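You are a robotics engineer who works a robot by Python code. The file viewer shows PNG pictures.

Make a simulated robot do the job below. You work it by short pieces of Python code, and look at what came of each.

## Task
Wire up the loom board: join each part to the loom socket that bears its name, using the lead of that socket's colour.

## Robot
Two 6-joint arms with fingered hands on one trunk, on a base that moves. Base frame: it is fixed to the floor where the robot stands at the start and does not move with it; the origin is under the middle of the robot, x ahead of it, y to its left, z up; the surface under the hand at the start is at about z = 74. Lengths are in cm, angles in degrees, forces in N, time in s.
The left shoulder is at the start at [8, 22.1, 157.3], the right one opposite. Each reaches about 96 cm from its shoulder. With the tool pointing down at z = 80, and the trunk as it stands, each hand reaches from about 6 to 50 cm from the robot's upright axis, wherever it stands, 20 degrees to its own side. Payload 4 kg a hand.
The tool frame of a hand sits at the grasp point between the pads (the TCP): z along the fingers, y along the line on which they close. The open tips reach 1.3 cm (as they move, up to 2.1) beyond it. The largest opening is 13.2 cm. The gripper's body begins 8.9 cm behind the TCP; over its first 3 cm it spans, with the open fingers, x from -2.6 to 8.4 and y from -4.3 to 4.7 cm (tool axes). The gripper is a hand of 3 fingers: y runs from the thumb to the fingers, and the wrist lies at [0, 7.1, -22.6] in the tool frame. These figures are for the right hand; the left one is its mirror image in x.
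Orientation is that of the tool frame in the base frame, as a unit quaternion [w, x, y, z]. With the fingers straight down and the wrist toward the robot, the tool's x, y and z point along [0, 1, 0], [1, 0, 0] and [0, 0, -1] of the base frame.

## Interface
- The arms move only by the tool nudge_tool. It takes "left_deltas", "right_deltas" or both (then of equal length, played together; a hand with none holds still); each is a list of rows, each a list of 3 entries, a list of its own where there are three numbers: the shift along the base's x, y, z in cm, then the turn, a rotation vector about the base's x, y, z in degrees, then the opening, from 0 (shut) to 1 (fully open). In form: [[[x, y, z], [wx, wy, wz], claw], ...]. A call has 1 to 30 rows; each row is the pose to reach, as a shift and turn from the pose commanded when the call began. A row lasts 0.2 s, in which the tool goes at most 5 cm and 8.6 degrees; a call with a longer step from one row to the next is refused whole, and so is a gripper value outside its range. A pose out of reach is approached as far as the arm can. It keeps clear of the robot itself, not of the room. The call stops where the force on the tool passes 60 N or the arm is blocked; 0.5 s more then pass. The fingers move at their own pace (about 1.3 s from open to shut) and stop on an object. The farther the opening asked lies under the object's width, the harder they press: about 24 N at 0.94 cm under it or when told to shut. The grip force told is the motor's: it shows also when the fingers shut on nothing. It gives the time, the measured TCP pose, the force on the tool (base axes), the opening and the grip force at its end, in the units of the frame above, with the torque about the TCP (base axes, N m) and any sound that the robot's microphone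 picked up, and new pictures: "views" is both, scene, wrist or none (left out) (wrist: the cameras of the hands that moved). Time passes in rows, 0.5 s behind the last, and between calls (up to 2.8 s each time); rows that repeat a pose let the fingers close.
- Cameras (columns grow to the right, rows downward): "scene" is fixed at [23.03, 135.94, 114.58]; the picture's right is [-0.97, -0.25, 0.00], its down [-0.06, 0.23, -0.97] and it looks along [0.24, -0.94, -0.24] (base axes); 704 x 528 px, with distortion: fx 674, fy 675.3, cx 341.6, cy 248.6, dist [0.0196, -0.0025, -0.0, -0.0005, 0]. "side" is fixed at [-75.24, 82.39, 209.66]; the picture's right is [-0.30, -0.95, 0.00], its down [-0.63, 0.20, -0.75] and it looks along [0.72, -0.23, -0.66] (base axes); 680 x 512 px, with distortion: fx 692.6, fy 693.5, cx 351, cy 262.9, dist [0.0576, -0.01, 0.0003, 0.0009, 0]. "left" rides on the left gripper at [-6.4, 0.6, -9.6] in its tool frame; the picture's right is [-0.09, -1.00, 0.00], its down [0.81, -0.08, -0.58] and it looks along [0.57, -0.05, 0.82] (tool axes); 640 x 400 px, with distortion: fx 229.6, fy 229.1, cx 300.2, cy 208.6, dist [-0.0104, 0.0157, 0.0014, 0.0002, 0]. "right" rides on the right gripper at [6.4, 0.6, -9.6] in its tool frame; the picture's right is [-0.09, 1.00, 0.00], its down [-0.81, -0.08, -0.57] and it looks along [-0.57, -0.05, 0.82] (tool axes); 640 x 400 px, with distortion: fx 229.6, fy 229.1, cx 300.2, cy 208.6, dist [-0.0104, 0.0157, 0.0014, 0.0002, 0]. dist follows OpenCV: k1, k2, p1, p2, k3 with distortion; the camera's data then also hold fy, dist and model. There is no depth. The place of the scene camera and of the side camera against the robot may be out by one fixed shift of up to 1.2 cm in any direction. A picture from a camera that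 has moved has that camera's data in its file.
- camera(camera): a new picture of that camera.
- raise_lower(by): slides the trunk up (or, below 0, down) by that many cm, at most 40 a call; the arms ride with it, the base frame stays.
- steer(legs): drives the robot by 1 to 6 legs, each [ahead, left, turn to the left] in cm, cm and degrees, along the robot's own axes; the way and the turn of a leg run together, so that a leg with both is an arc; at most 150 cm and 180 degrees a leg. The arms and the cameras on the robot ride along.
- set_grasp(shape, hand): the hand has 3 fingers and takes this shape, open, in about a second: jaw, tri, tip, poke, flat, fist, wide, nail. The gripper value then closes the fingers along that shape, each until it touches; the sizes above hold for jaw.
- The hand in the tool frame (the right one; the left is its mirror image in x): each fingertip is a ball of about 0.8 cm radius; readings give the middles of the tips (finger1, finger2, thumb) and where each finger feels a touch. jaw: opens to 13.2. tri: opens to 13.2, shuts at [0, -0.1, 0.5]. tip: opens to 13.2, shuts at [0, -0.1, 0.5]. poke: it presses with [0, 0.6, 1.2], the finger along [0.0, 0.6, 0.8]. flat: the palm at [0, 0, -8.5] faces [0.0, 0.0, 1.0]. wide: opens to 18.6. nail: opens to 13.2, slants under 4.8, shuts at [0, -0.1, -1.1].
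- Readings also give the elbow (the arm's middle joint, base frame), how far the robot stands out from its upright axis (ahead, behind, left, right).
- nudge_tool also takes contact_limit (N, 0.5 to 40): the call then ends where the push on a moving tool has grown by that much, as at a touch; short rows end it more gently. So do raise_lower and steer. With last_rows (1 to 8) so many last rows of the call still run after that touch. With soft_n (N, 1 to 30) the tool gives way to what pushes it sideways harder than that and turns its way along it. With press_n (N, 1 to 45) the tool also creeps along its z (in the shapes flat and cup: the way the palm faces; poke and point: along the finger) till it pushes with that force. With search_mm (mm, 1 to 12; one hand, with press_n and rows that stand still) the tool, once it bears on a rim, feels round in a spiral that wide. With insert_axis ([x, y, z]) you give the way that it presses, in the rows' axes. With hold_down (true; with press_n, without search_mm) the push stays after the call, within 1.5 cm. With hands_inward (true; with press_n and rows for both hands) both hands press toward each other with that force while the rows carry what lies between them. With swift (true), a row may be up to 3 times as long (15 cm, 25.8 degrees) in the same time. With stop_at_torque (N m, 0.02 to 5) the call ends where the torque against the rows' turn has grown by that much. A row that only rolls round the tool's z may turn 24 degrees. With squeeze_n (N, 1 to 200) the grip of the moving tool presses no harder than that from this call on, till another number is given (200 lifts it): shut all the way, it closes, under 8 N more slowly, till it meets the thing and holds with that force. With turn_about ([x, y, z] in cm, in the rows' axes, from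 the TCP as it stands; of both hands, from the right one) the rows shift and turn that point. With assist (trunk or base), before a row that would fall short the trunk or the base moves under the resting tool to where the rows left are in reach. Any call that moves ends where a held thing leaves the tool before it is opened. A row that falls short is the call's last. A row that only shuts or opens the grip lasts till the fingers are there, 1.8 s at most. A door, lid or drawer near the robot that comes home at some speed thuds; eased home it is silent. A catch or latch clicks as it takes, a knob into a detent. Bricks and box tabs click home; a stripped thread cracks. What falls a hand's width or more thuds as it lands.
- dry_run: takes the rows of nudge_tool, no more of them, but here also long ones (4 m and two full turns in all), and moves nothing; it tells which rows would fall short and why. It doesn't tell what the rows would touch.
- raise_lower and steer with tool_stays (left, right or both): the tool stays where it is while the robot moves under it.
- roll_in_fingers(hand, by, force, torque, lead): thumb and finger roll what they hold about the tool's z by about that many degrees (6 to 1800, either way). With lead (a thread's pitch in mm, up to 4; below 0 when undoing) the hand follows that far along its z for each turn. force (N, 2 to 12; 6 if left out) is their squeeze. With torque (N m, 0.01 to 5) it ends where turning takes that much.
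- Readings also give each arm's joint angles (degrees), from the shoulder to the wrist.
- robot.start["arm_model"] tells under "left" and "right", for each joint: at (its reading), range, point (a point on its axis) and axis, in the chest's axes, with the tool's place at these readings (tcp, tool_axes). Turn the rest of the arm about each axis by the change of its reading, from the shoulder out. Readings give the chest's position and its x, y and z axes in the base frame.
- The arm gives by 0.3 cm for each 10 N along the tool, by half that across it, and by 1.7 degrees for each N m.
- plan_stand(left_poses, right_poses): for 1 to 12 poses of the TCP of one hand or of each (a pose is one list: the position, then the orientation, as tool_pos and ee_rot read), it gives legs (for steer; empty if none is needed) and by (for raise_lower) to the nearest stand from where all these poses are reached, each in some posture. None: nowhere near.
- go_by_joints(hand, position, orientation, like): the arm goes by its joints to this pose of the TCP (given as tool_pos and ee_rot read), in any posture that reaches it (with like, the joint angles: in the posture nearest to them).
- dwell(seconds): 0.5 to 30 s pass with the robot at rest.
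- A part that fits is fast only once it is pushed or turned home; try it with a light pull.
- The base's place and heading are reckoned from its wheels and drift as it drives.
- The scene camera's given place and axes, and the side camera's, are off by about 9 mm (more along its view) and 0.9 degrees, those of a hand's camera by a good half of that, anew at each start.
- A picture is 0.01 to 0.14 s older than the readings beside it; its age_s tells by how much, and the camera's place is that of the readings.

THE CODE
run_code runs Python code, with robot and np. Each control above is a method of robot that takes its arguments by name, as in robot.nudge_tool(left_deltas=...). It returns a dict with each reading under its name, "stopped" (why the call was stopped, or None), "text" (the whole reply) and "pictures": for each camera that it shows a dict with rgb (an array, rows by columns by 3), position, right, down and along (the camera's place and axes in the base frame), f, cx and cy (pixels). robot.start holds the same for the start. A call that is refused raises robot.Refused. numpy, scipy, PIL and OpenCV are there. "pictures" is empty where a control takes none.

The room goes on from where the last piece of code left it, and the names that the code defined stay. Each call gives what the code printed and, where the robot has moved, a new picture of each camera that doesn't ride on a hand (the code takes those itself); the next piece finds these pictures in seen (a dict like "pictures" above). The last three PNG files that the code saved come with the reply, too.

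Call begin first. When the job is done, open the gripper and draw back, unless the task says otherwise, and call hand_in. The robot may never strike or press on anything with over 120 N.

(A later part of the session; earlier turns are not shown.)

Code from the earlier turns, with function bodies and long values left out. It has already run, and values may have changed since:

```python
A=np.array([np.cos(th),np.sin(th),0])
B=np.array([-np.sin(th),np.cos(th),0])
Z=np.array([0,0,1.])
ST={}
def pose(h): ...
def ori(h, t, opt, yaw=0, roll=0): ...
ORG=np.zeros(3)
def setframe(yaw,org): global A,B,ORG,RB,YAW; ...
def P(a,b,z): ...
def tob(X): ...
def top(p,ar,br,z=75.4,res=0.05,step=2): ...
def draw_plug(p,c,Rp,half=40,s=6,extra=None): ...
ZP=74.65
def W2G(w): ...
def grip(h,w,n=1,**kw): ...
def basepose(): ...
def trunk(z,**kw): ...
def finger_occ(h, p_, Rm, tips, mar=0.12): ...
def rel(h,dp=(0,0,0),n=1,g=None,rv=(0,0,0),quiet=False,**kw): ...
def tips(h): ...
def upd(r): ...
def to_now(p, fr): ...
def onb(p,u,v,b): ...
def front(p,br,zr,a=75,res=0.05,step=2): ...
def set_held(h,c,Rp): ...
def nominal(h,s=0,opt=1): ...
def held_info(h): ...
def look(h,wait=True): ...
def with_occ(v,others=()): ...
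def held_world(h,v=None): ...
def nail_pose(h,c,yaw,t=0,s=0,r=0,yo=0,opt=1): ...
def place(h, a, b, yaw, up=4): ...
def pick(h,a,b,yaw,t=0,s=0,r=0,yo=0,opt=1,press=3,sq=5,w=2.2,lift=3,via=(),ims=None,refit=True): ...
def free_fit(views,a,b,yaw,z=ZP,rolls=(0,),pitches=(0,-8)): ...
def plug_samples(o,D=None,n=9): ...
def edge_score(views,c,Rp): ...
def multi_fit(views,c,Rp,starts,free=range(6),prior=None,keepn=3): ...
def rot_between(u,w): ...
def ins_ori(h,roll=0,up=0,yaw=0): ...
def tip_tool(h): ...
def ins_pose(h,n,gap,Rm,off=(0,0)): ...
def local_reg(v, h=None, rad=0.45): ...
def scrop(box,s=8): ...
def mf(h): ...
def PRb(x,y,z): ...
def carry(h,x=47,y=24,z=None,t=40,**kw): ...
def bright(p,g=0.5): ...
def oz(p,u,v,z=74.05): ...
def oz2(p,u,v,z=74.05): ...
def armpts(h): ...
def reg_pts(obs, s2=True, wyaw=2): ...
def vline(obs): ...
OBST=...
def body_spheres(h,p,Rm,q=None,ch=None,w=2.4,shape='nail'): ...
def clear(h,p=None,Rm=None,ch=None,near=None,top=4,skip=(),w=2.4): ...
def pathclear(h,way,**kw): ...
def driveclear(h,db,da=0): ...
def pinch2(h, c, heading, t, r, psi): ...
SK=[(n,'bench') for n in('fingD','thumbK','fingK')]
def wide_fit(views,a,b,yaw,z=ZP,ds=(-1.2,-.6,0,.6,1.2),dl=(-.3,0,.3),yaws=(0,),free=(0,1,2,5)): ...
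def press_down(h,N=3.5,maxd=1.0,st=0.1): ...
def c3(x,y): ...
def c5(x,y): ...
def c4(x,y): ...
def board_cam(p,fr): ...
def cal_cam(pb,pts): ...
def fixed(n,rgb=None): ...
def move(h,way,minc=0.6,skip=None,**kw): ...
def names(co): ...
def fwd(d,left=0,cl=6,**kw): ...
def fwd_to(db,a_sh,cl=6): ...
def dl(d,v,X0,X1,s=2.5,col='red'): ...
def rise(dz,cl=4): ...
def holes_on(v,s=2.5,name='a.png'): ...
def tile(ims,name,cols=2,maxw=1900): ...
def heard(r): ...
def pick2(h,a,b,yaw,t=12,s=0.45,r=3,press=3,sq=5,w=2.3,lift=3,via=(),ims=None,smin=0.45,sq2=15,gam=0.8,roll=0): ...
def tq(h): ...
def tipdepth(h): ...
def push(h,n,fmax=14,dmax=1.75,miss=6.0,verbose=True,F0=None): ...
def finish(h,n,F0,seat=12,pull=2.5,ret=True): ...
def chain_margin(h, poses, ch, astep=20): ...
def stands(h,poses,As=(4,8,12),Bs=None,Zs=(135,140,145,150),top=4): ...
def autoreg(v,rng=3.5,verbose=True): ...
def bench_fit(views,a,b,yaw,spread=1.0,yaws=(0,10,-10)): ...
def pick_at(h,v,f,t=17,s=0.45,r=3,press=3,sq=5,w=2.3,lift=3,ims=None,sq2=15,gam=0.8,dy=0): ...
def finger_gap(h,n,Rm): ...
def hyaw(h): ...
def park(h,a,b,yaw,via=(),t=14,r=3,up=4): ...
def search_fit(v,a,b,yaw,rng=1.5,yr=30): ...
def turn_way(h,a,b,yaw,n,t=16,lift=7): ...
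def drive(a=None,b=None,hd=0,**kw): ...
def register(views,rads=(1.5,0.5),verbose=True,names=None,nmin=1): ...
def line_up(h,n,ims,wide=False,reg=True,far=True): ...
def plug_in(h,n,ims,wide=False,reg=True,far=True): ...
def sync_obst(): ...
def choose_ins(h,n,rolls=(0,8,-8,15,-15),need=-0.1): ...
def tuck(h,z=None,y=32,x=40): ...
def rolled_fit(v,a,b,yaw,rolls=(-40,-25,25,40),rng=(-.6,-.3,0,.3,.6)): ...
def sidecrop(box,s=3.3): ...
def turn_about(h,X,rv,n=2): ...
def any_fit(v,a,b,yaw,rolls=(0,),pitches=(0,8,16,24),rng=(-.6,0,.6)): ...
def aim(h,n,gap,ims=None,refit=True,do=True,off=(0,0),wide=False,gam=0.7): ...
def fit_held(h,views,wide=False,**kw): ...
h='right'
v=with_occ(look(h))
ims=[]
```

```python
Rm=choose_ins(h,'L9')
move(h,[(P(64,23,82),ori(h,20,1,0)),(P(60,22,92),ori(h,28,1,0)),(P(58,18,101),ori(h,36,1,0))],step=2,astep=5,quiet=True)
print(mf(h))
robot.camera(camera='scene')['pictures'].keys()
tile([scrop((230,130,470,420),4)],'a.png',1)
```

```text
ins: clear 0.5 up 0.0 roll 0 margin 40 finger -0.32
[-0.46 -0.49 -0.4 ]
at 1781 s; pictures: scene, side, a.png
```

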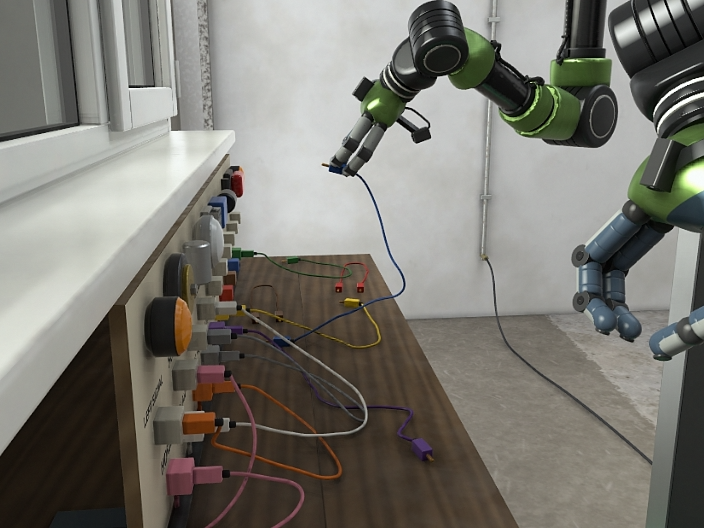

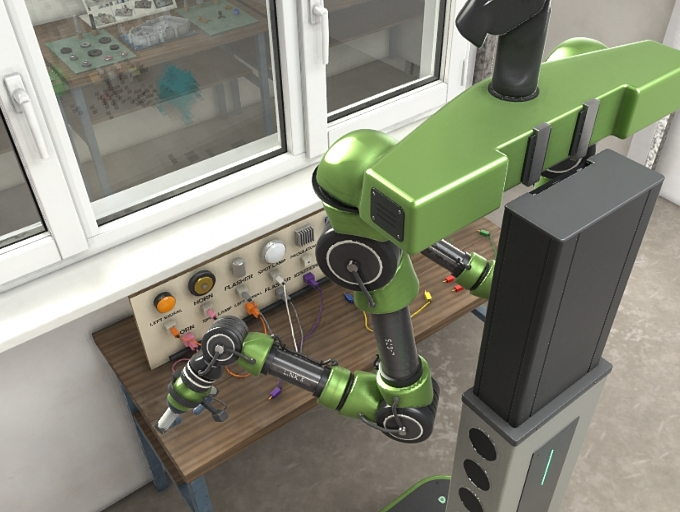

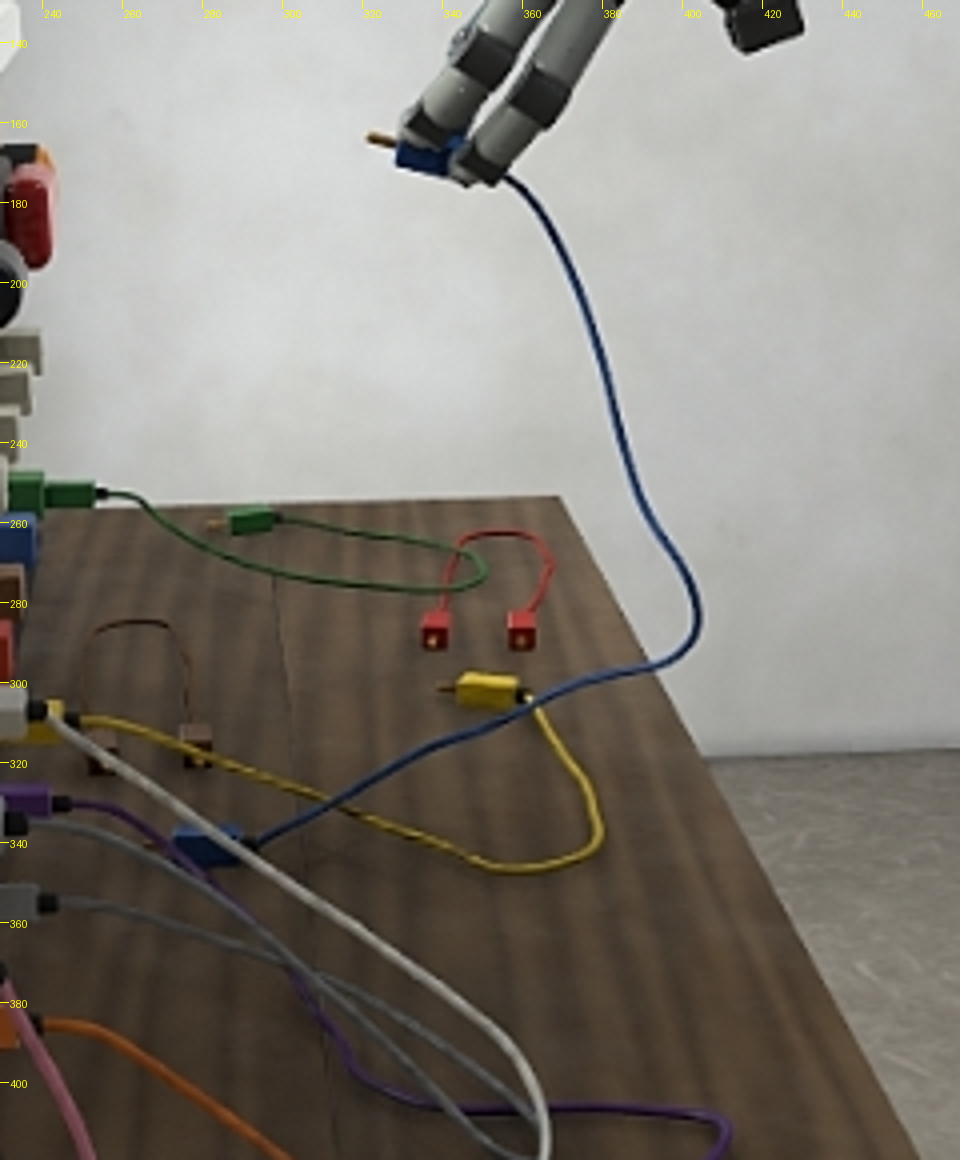

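```python
move(h,[(P(62,22,102),ori(h,38,1,0))],step=2,astep=5,quiet=True)
upd(robot.raise_lower(by=6));upd(robot.raise_lower(by=6))
move(h,[(P(64,22,118),ori(h,46,1,0)),(P(64.5,22,123),ori(h,50,1,0))],step=1.2,astep=4,quiet=True)
upd(robot.dwell(seconds=2));print(mf(h),tob(pose(h)[0]))
tile([scrop((230,130,470,420),4)],'a.png',1)
```

```text
[ 0.19  0.08 -0.17] [ 64.65  21.9  122.98]
at 1790 s; pictures: scene, side, a.png
```

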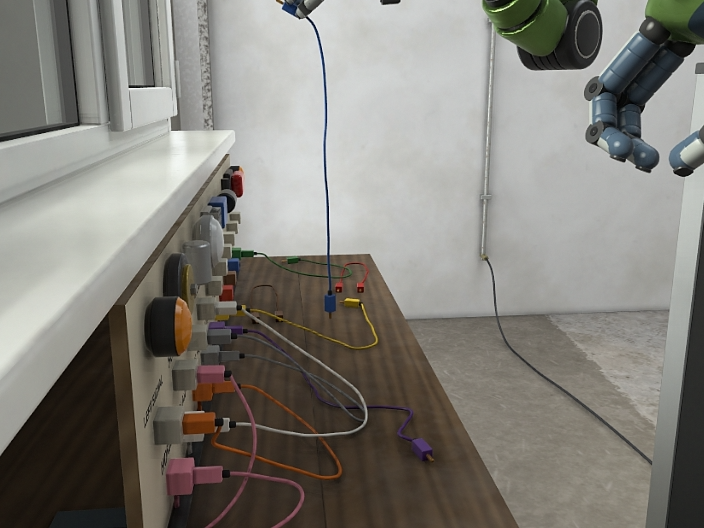

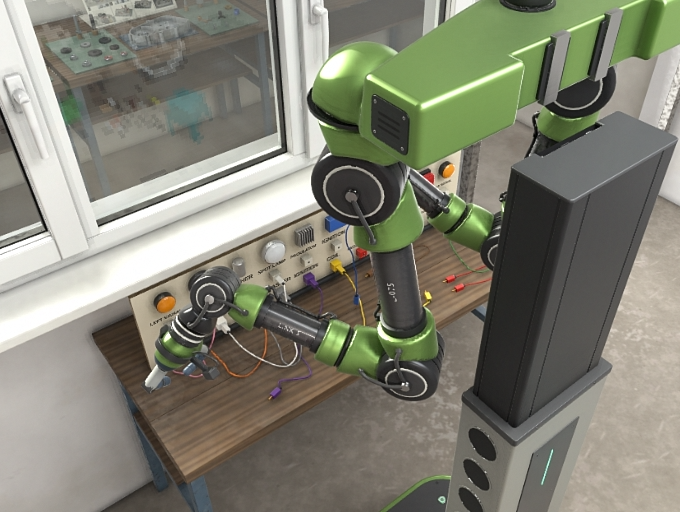

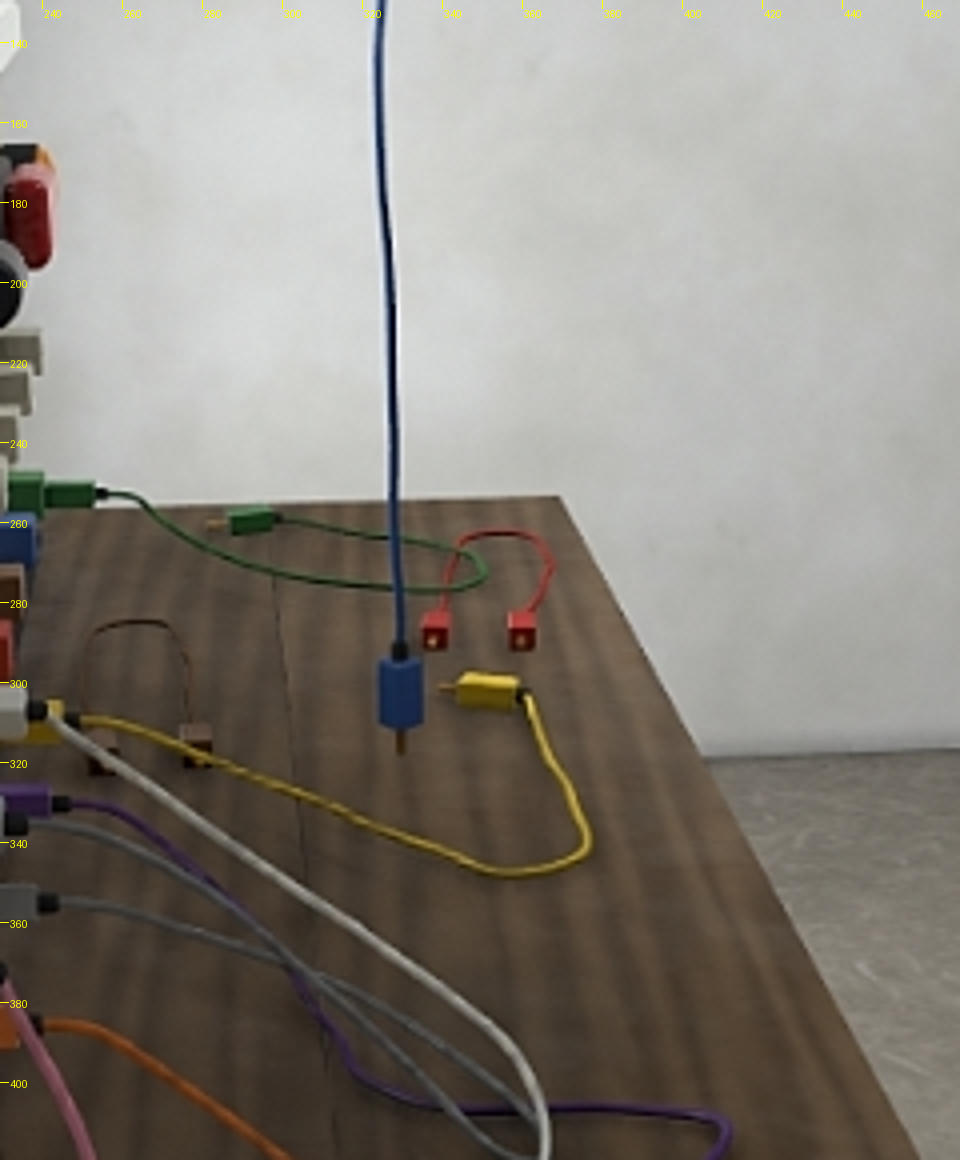

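```python
move(h,[(P(65.5,10,123),None)],step=0.8,quiet=True);upd(robot.dwell(seconds=3))
move(h,[(P(65.5,10,119),None),(P(65.2,8.5,118.2),None),(P(64.8,6,116.2),None),(P(64.3,3,113.5),ori(h,46,1,0))],step=0.7,quiet=True)
upd(robot.dwell(seconds=1))
im1=scrop((230,220,420,380),5)
move(h,[(P(63.5,-2,108),ori(h,40,1,0))],step=1,quiet=True)
upd(robot.raise_lower(by=-6));upd(robot.raise_lower(by=-6))
tile([im1,scrop((230,220,420,380),5)],'a.png',2)
```

```text
at 1808 s; pictures: scene, side, a.png
```

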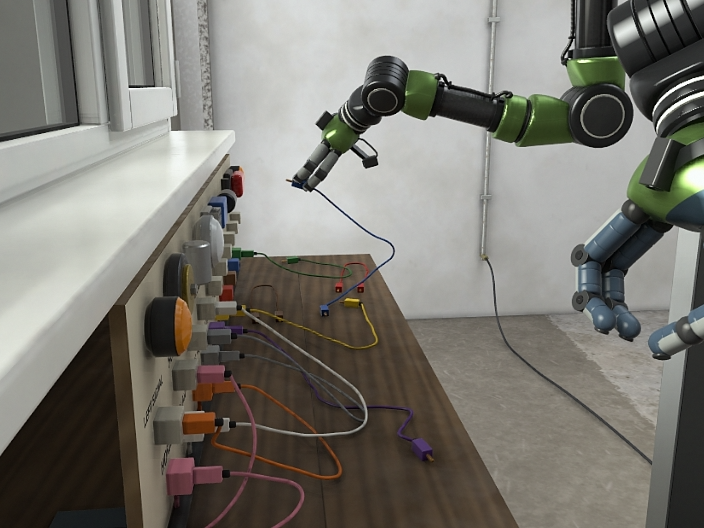

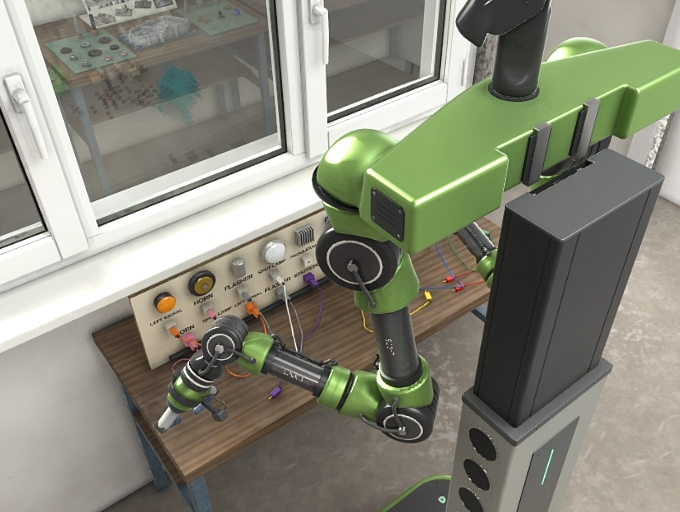

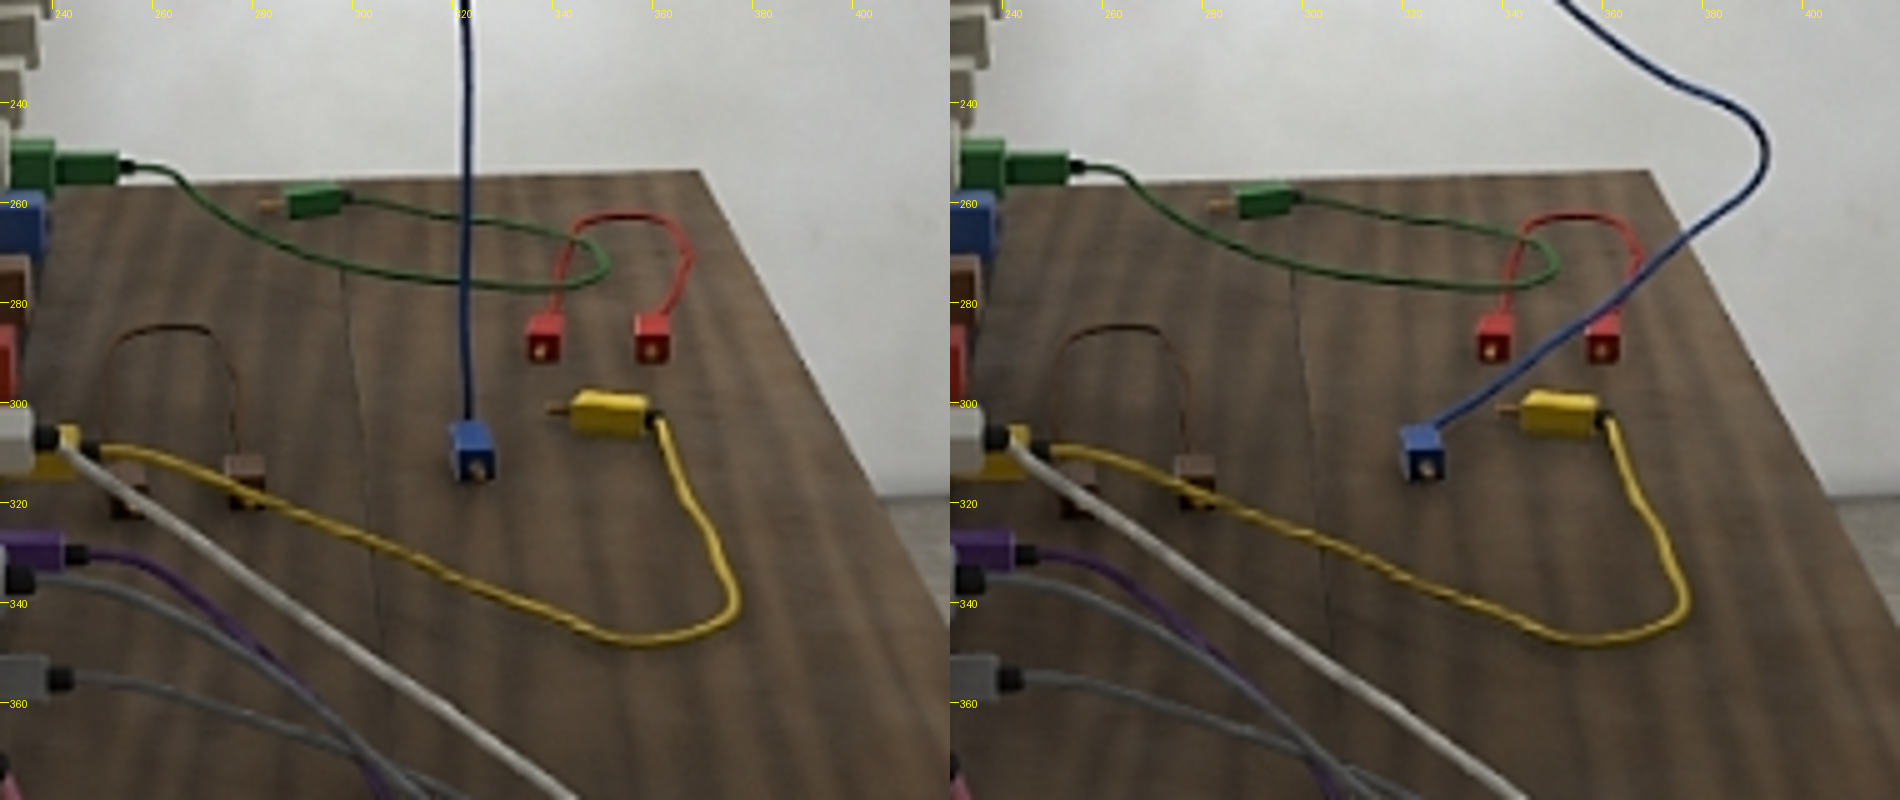

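```python
move(h,[(P(65,-11,92),ori(h,30,1,0)),(P(66,-11.2,82),ins_ori(h,0,0))],step=2,astep=5,quiet=True)
v=with_occ(bright(look(h),0.7));register([v],(0.6,0.4))
f=fit_held(h,[v]);ims=[draw_plug(v,f['c'],f['R'],45,6)]
Rm=choose_ins(h,'L9')
print(ST['right_fingertips'])
tile(ims+[scrop((230,220,330,300),7)],'a.png',2)
```

```text
register: ['U9'] med px 0.0 inl 1 dyaw 0.0 shift [ 1.19 -0.11 -0.02] ORGz 0.0
  held c_tool [-0.12 -0.03 -0.31] yaw -4.9 pin-up -20.6 roll -19.1 tip_tool [-2.45 -0.23  0.57] s 0.611
  ins: clear 0.7 up 0.0 roll 0 margin 37 finger -0.14
[[1.25, 1.38, -0.99], [-1.19, 1.03, -1.09], [-0.07, -1.28, -1.34]]
at 1811 s; pictures: scene, side, a.png
```

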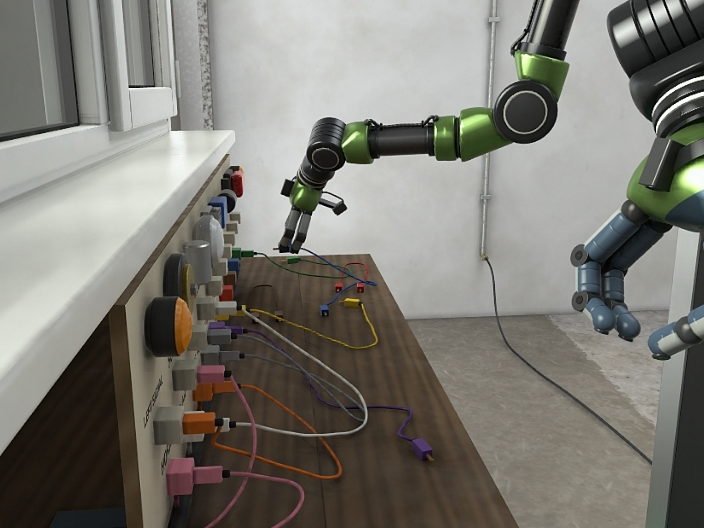

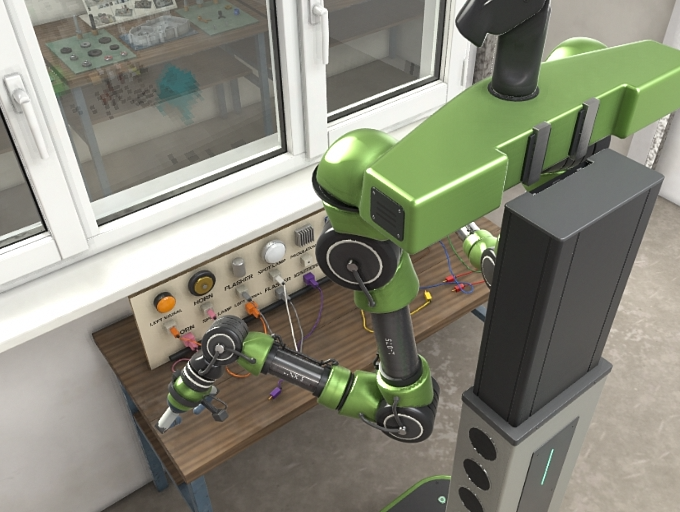

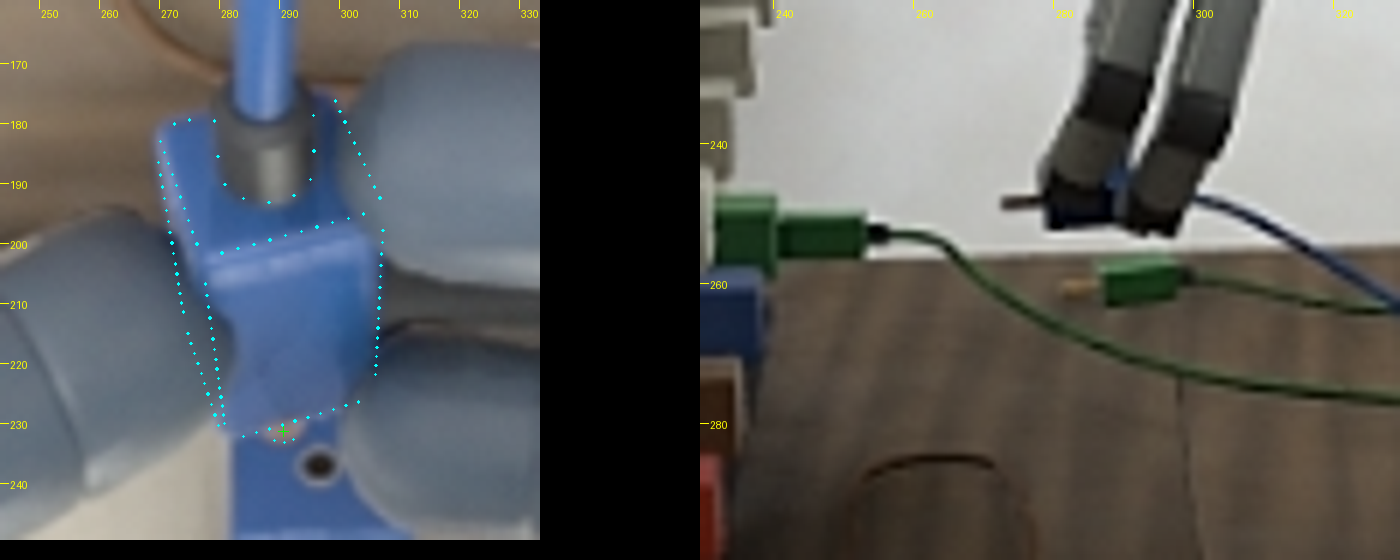

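```python
setframe(YAW,ORG-1.19*A+0.11*B+0.02*Z)
print(tob(pose(h)[0]))
vs=[v]
for p in ((65,-11.2,85),(66,-7,84)):
    move(h,[(P(*p),ins_ori(h,0,0))],step=2,quiet=True);vs.append(with_occ(bright(look(h),0.7)))
tile([holes_on(x) for x in vs[1:]],'a.png',1)
```

```text
[ 65.94 -11.26  81.89]
at 1814 s; pictures: scene, side, a.png
```

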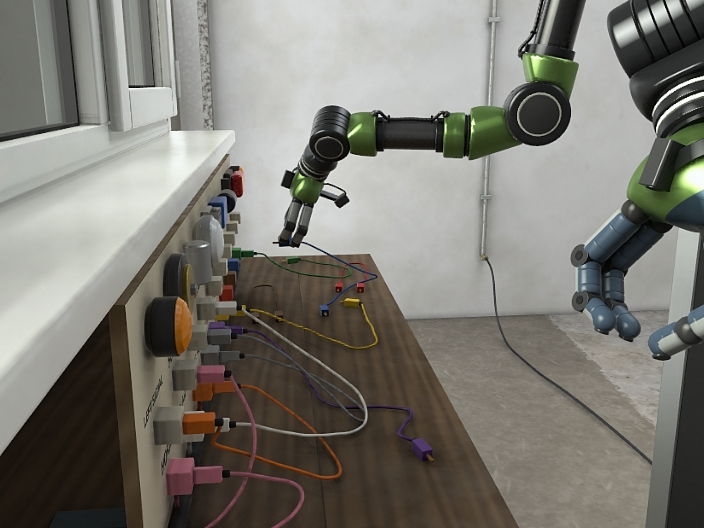

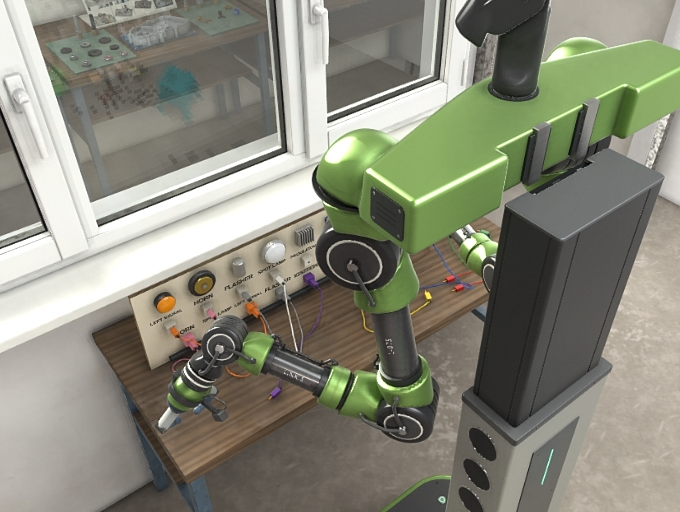

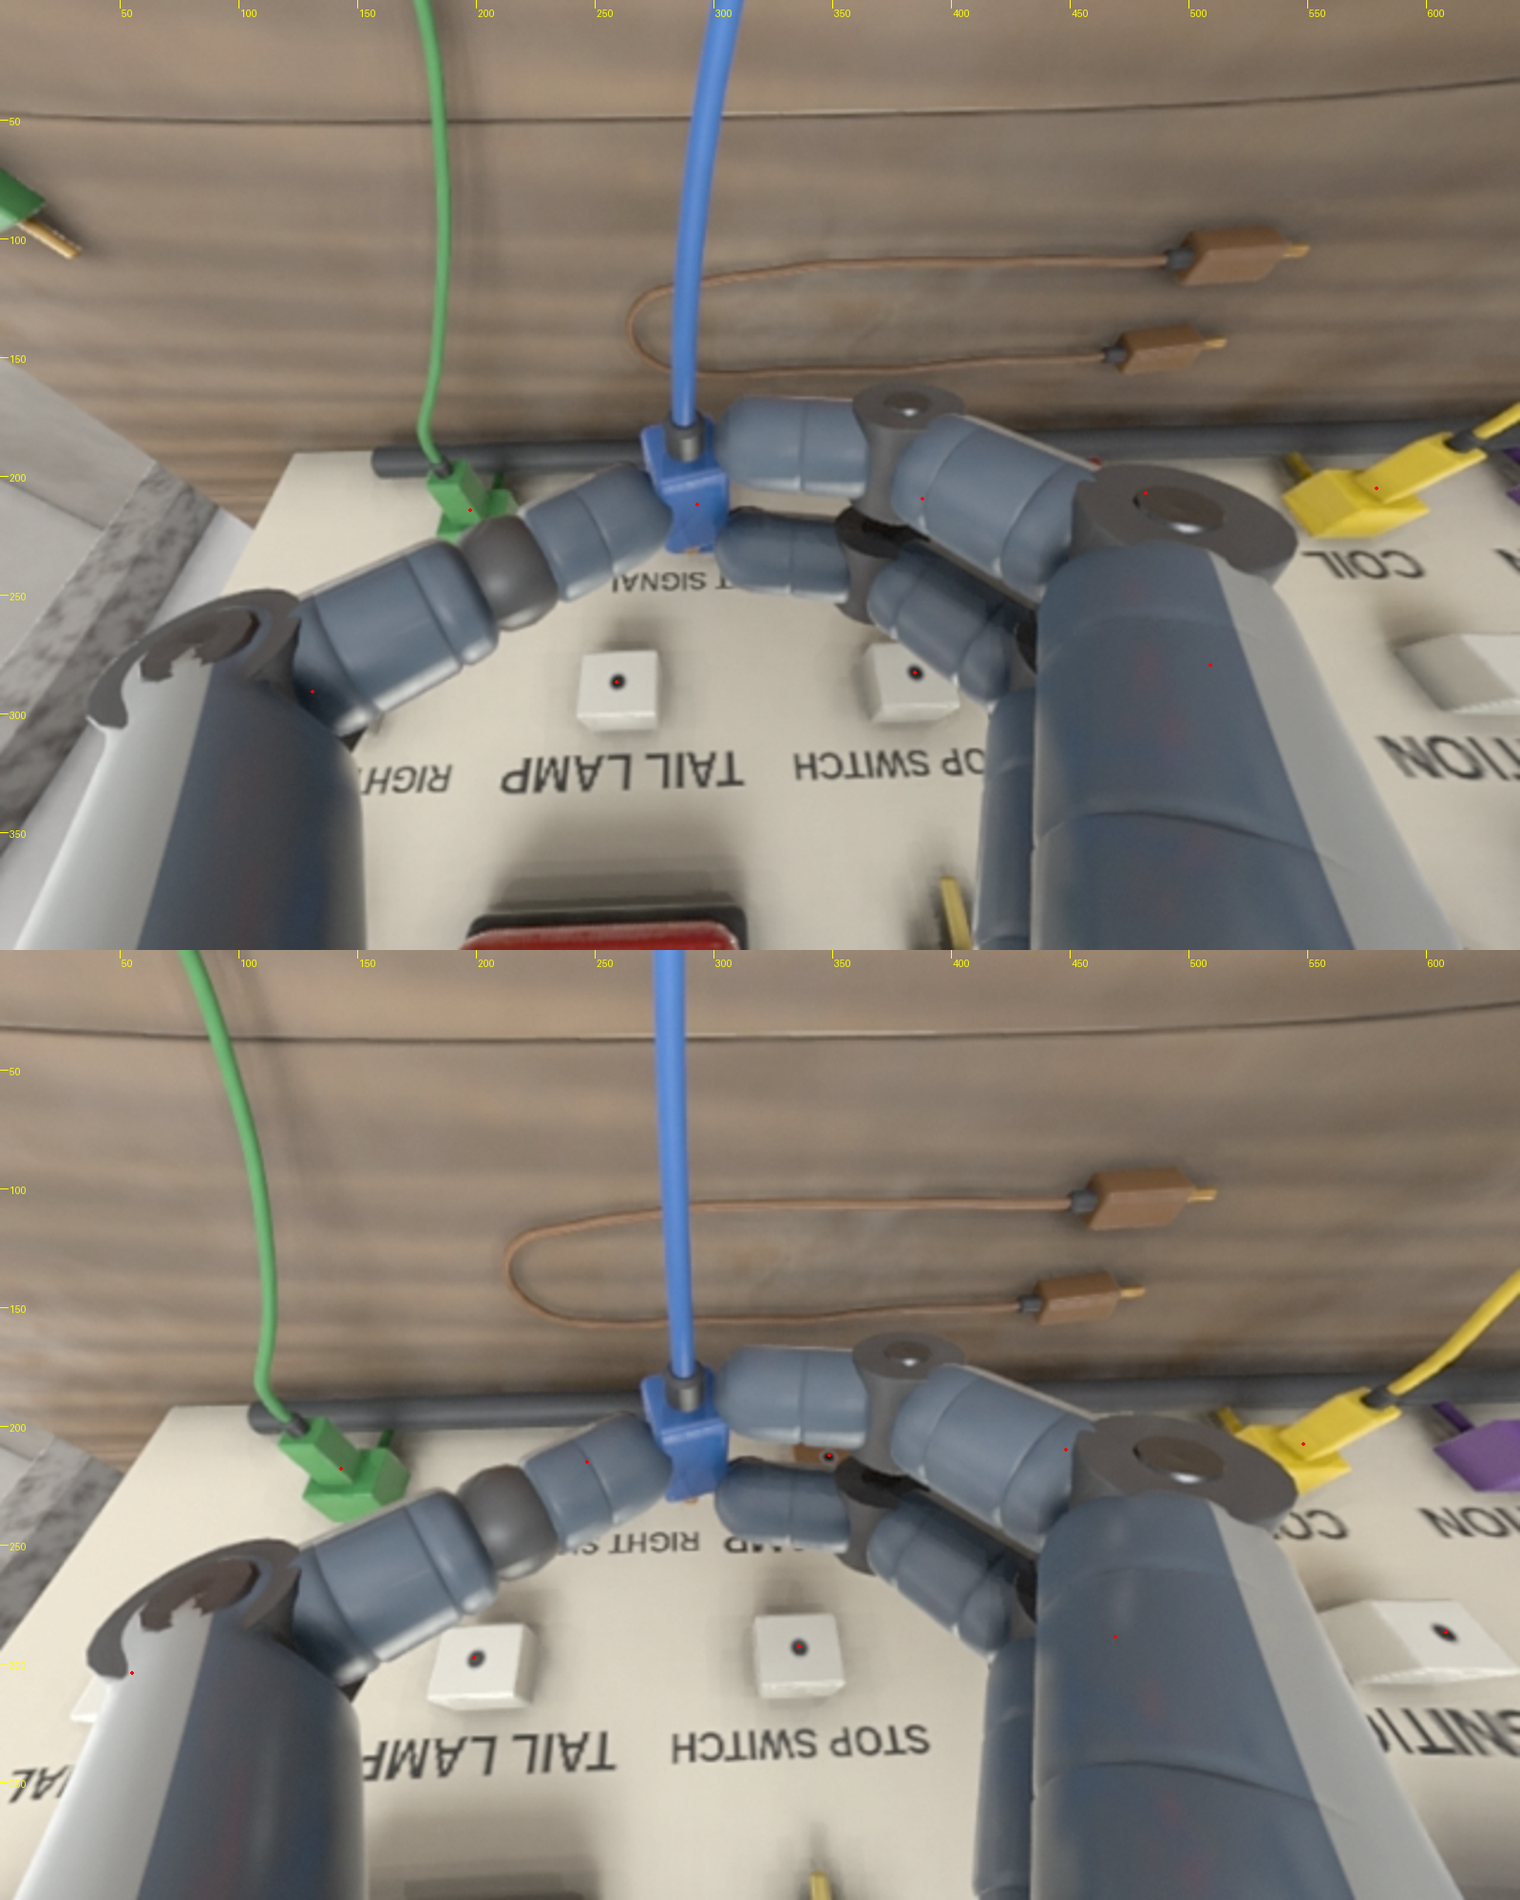

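```python
_register=register
def register(views,rads=(1.5,0.5),verbose=True,names=None,nmin=1,amax=0.35):
    y0,o0=YAW,ORG.copy()
    k=_register(views,rads,verbose,names,nmin)
    if k is not None and k<2 and abs((ORG-o0)@A)>amax and rads[0]<0.8: setframe(y0,o0);print('  one hole only: frame kept');return None
    return k
register(vs[1:],(0.6,0.4))
move(h,[(P(65,-11.2,82),ins_ori(h,0,0))],step=2,quiet=True)
ims=[]
try:
    res,F0=plug_in(h,'L9',ims,reg=False)
finally:
    tile(ims,'a.png',3)
```

```text
register: ['U9', 'U6', 'U8'] med px 0.2 inl 3 dyaw 0.1 shift [0.1  0.03 0.02] ORGz 0.04
  held c_tool [-0.05 -0.03 -0.41] yaw -5.2 pin-up -21.2 roll -16.2 tip_tool [-2.37 -0.24  0.49] s 0.606
  ins: clear 0.7 up 0.0 roll 0 margin 41 finger -0.22
  held c_tool [-0.05 -0.02 -0.42] yaw -5.0 pin-up -20.8 roll -17.6 tip_tool [-2.38 -0.23  0.47] s 0.622
  holes ['L7', 'L9'] shift [-0.02 -0.12  0.08] res 0.3
  hole-tip [ 2.84 -0.1   0.12] plug ypr [  0.31   0.16 -15.55]
  ins: clear 0.6 up 0.0 roll 0 margin 41 finger -0.23
  held c_tool [-0.03 -0.02 -0.45] yaw -5.1 pin-up -20.9 roll -17.6 tip_tool [-2.36 -0.22  0.44] s 0.631
  holes ['L7', 'L9'] shift [-0.03 -0.12  0.08] res 0.3
  hole-tip [ 2.87 -0.1   0.1 ] plug ypr [  0.28   0.04 -15.52]
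  held c_tool [-0.02 -0.02 -0.45] yaw -5.0 pin-up -20.9 roll -17.5 tip_tool [-2.35 -0.22  0.44] s 0.601
  holes ['L7', 'L9'] shift [-0.11  0.   -0.11] res 0.8
  hole-tip [ 1.84 -0.05 -0.05] plug ypr [  0.29  -0.02 -15.6 ]
   d 1.09 F [-12.7   2.6   3.5] T [ 0.   -0.13  0.06] heard: snap
  L9 home
  seat d 1.09 F [-12.7   2.6   3.5]; pull d 0.96 F [2.9 2.2 2.3]
at 1850 s; pictures: scene, side, a.png
```

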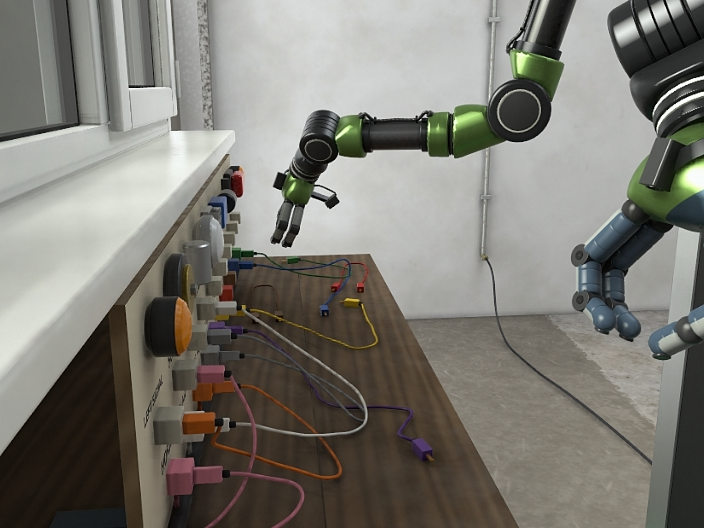

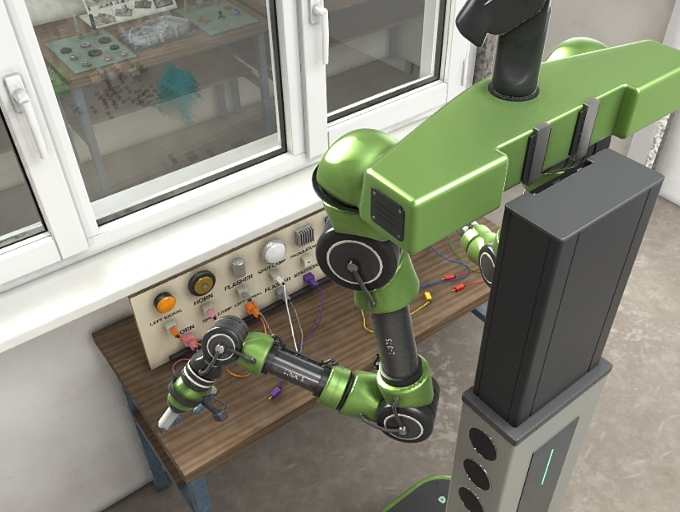

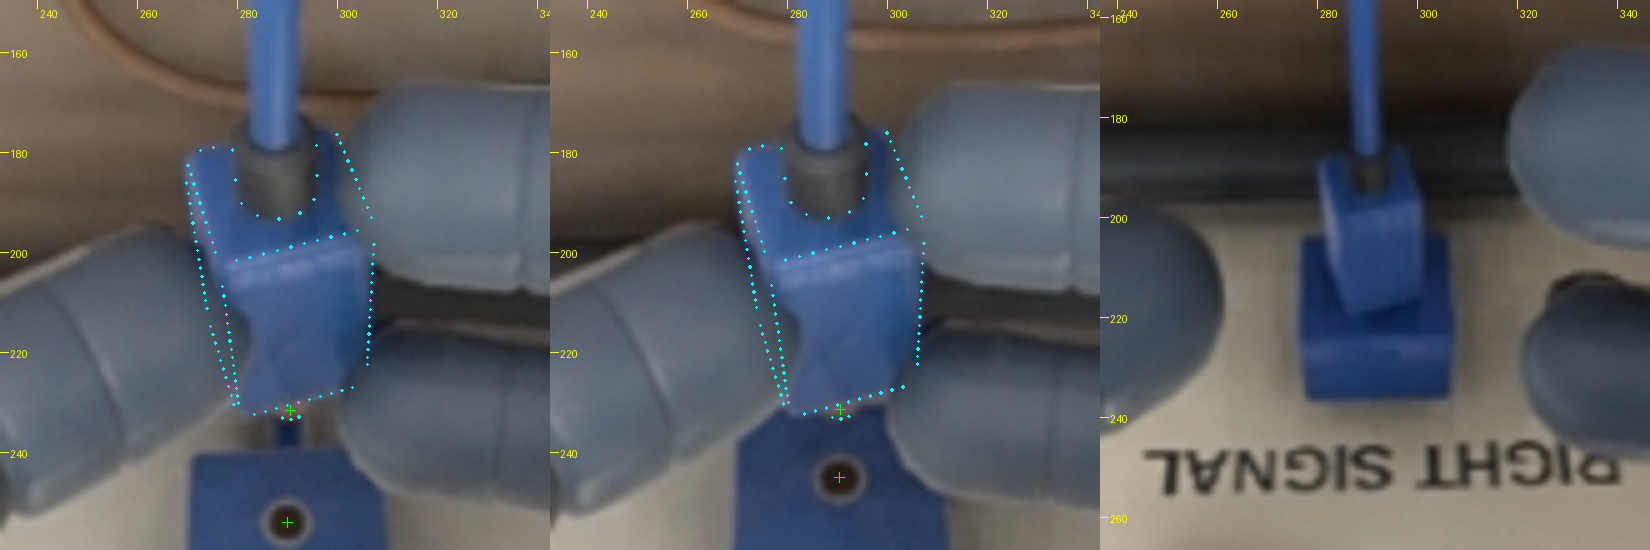

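```python
sync_obst();print({k:v for k,v in OBST.items() if k[:4]!='plug'},SK)
print(stands(h,turn_way(h,60,7,95,'U10'),As=(10,),Bs=(-10,-5,0,5,10,15,20),Zs=(146,),top=7))
tile([scrop((230,230,400,350),7)],'a.png',1)
```

```text
{'post': ((95, -59.7, 0), (110, -55.7, 250)), 'wall': ((98.8, -59.7, 0), (110, 250, 250)), 'sill': ((76.8, -47.7, 100.1), (100, 140, 103.4)), 'board': ((77, -31, 74), (78.7, 73, 98.9)), 'parts': ((73.5, -28, 91), (77, 70, 98.3)), 'socks': ((75, -25.4, 78), (77, 67.4, 87.4)), 'bench': ((45.9, -38.3, 68), (98, 80, 74.03)), 'window': ((90, -42, 103), (100, 135, 250))} [('fingD', 'bench'), ('thumbK', 'bench'), ('fingK', 'bench')]
[(25.6, 10, 0.0, 146), (21.0, 10, -5.0, 146), (20.3, 10, 5.0, 146), (16.8, 10, -10.0, 146), (8.2, 10, 10.0, 146)]
at 1850 s; pictures: a.png
```

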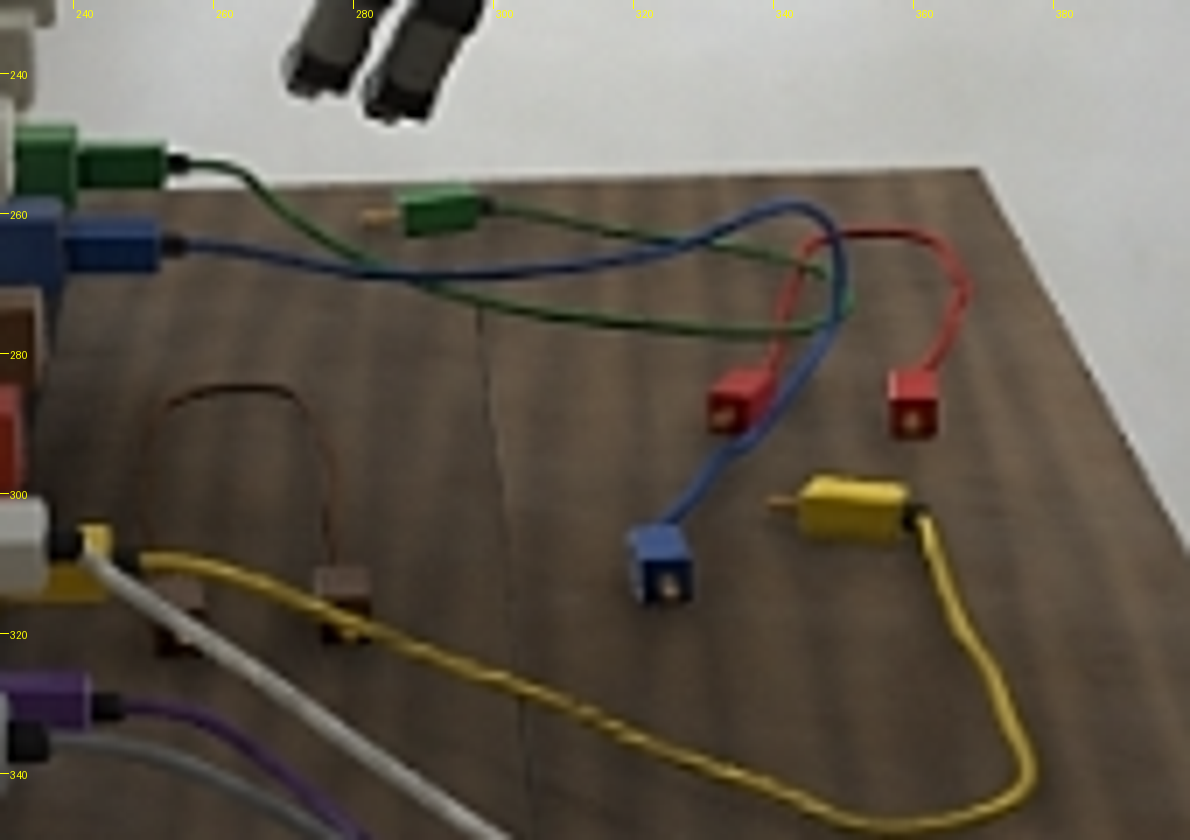

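```python
move(h,[(P(63,-14,87),ori(h,20,1,0))],step=2,quiet=True)
drive(10,0,0,tool_stays='right');print(basepose(),tob(pose(h)[0]))
move(h,[(P(64,-14,85),ori(h,20,1,0))],step=2,quiet=True)
v=with_occ(look(h));register([v],(1.2,0.4))
gp,gR=nail_pose(h,P(60,7,ZP),95,17,0.6,0)
move(h,[(P(60,-5,88),ori(h,17,1,45)),(gp+8*Z,gR),(gp+4*Z,gR)],step=3,quiet=True)
v=with_occ(bright(look(h),0.8));f=search_fit(v,60,7,95)
tile([draw_plug(v,f['c'],f['R'],60,5),top(v,(52,70),(-2,18),74.6,0.03,2)],'a.png',2)
```

```text
base [10.4  0.7  1.2] None
(np.float64(10.422931521121363), np.float64(-0.11128504257267328), np.float64(1.1594043146694055)) [ 63.24 -14.09  86.95]
register: ['U9', 'U10'] med px 0.07 inl 2 dyaw -0.04 shift [-0.1  -0.07 -0.  ] ORGz 0.03
  found [58.87  8.1  74.65] 122.2 s 0.31
at 1865 s; pictures: scene, side, a.png
```

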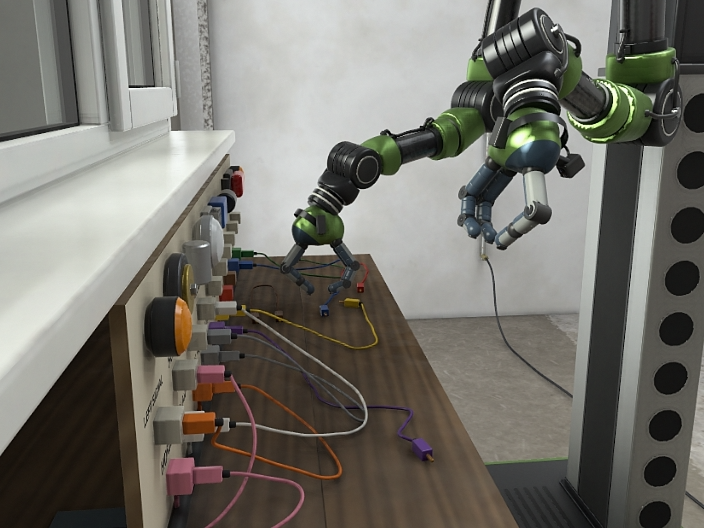

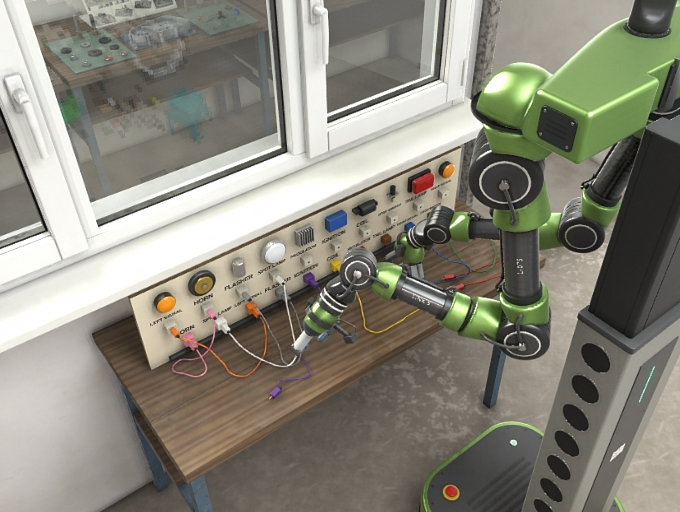

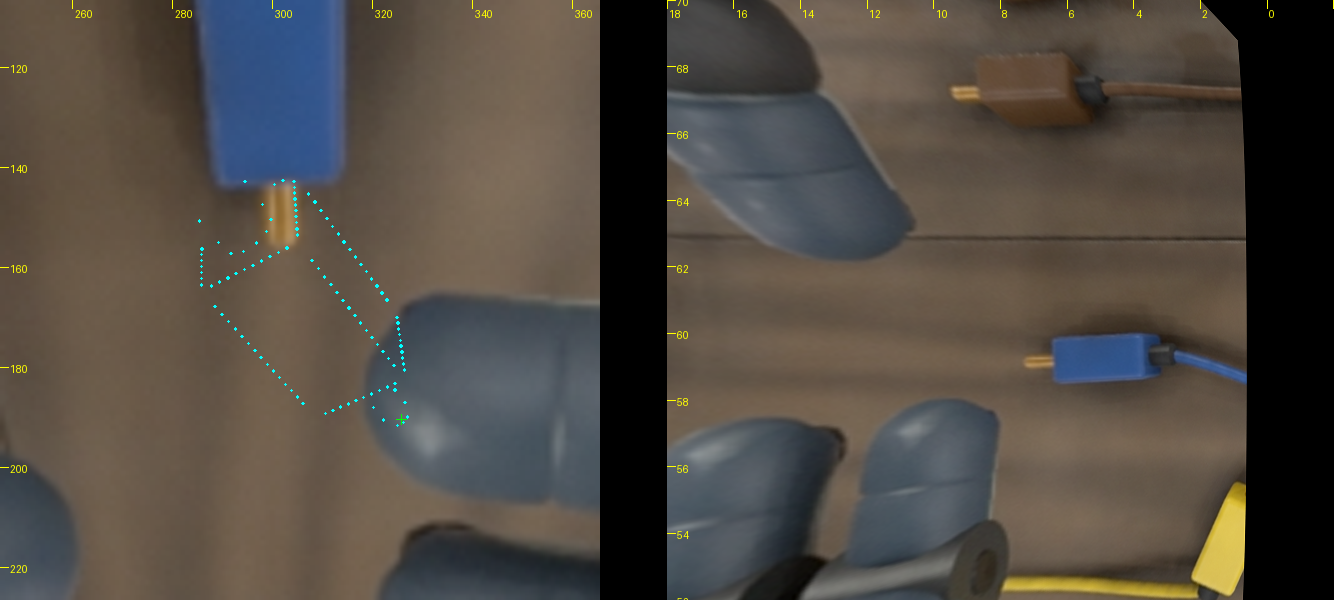

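```python
ims=[]
try: f=pick2(h,59.3,4.8,93,t=18,s=0.6,r=0,ims=ims,smin=0.55)
finally: tile(ims,'a.png',3)
```

```text
bench fit [59.29  4.51 74.65] 92.6 s 0.757
  z plan 74.20 74.12 74.12 74.08 w 0.89
  expect c_tool [-0.18  0.01 -0.5 ] yaw -0.1 pin-up -18.4 roll -0.3 tip_tool [-2.55  0.01  0.29]
   tips [[1.15, 1.27, -1.11], [-1.21, 1.09, -1.11], [-0.07, -1.16, -1.28]] touch [[0.84, 0.55, -0.58], [-0.66, 0.58, -0.44], [-0.08, -0.59, -0.93]] w 0.71 gf 10.6
  held c_tool [-0.46 -0.15 -0.26] yaw -11.6 pin-up -17.8 roll -27.8 tip_tool [-2.79 -0.63  0.51] s 0.545
at 1875 s; pictures: scene, side, a.png
```

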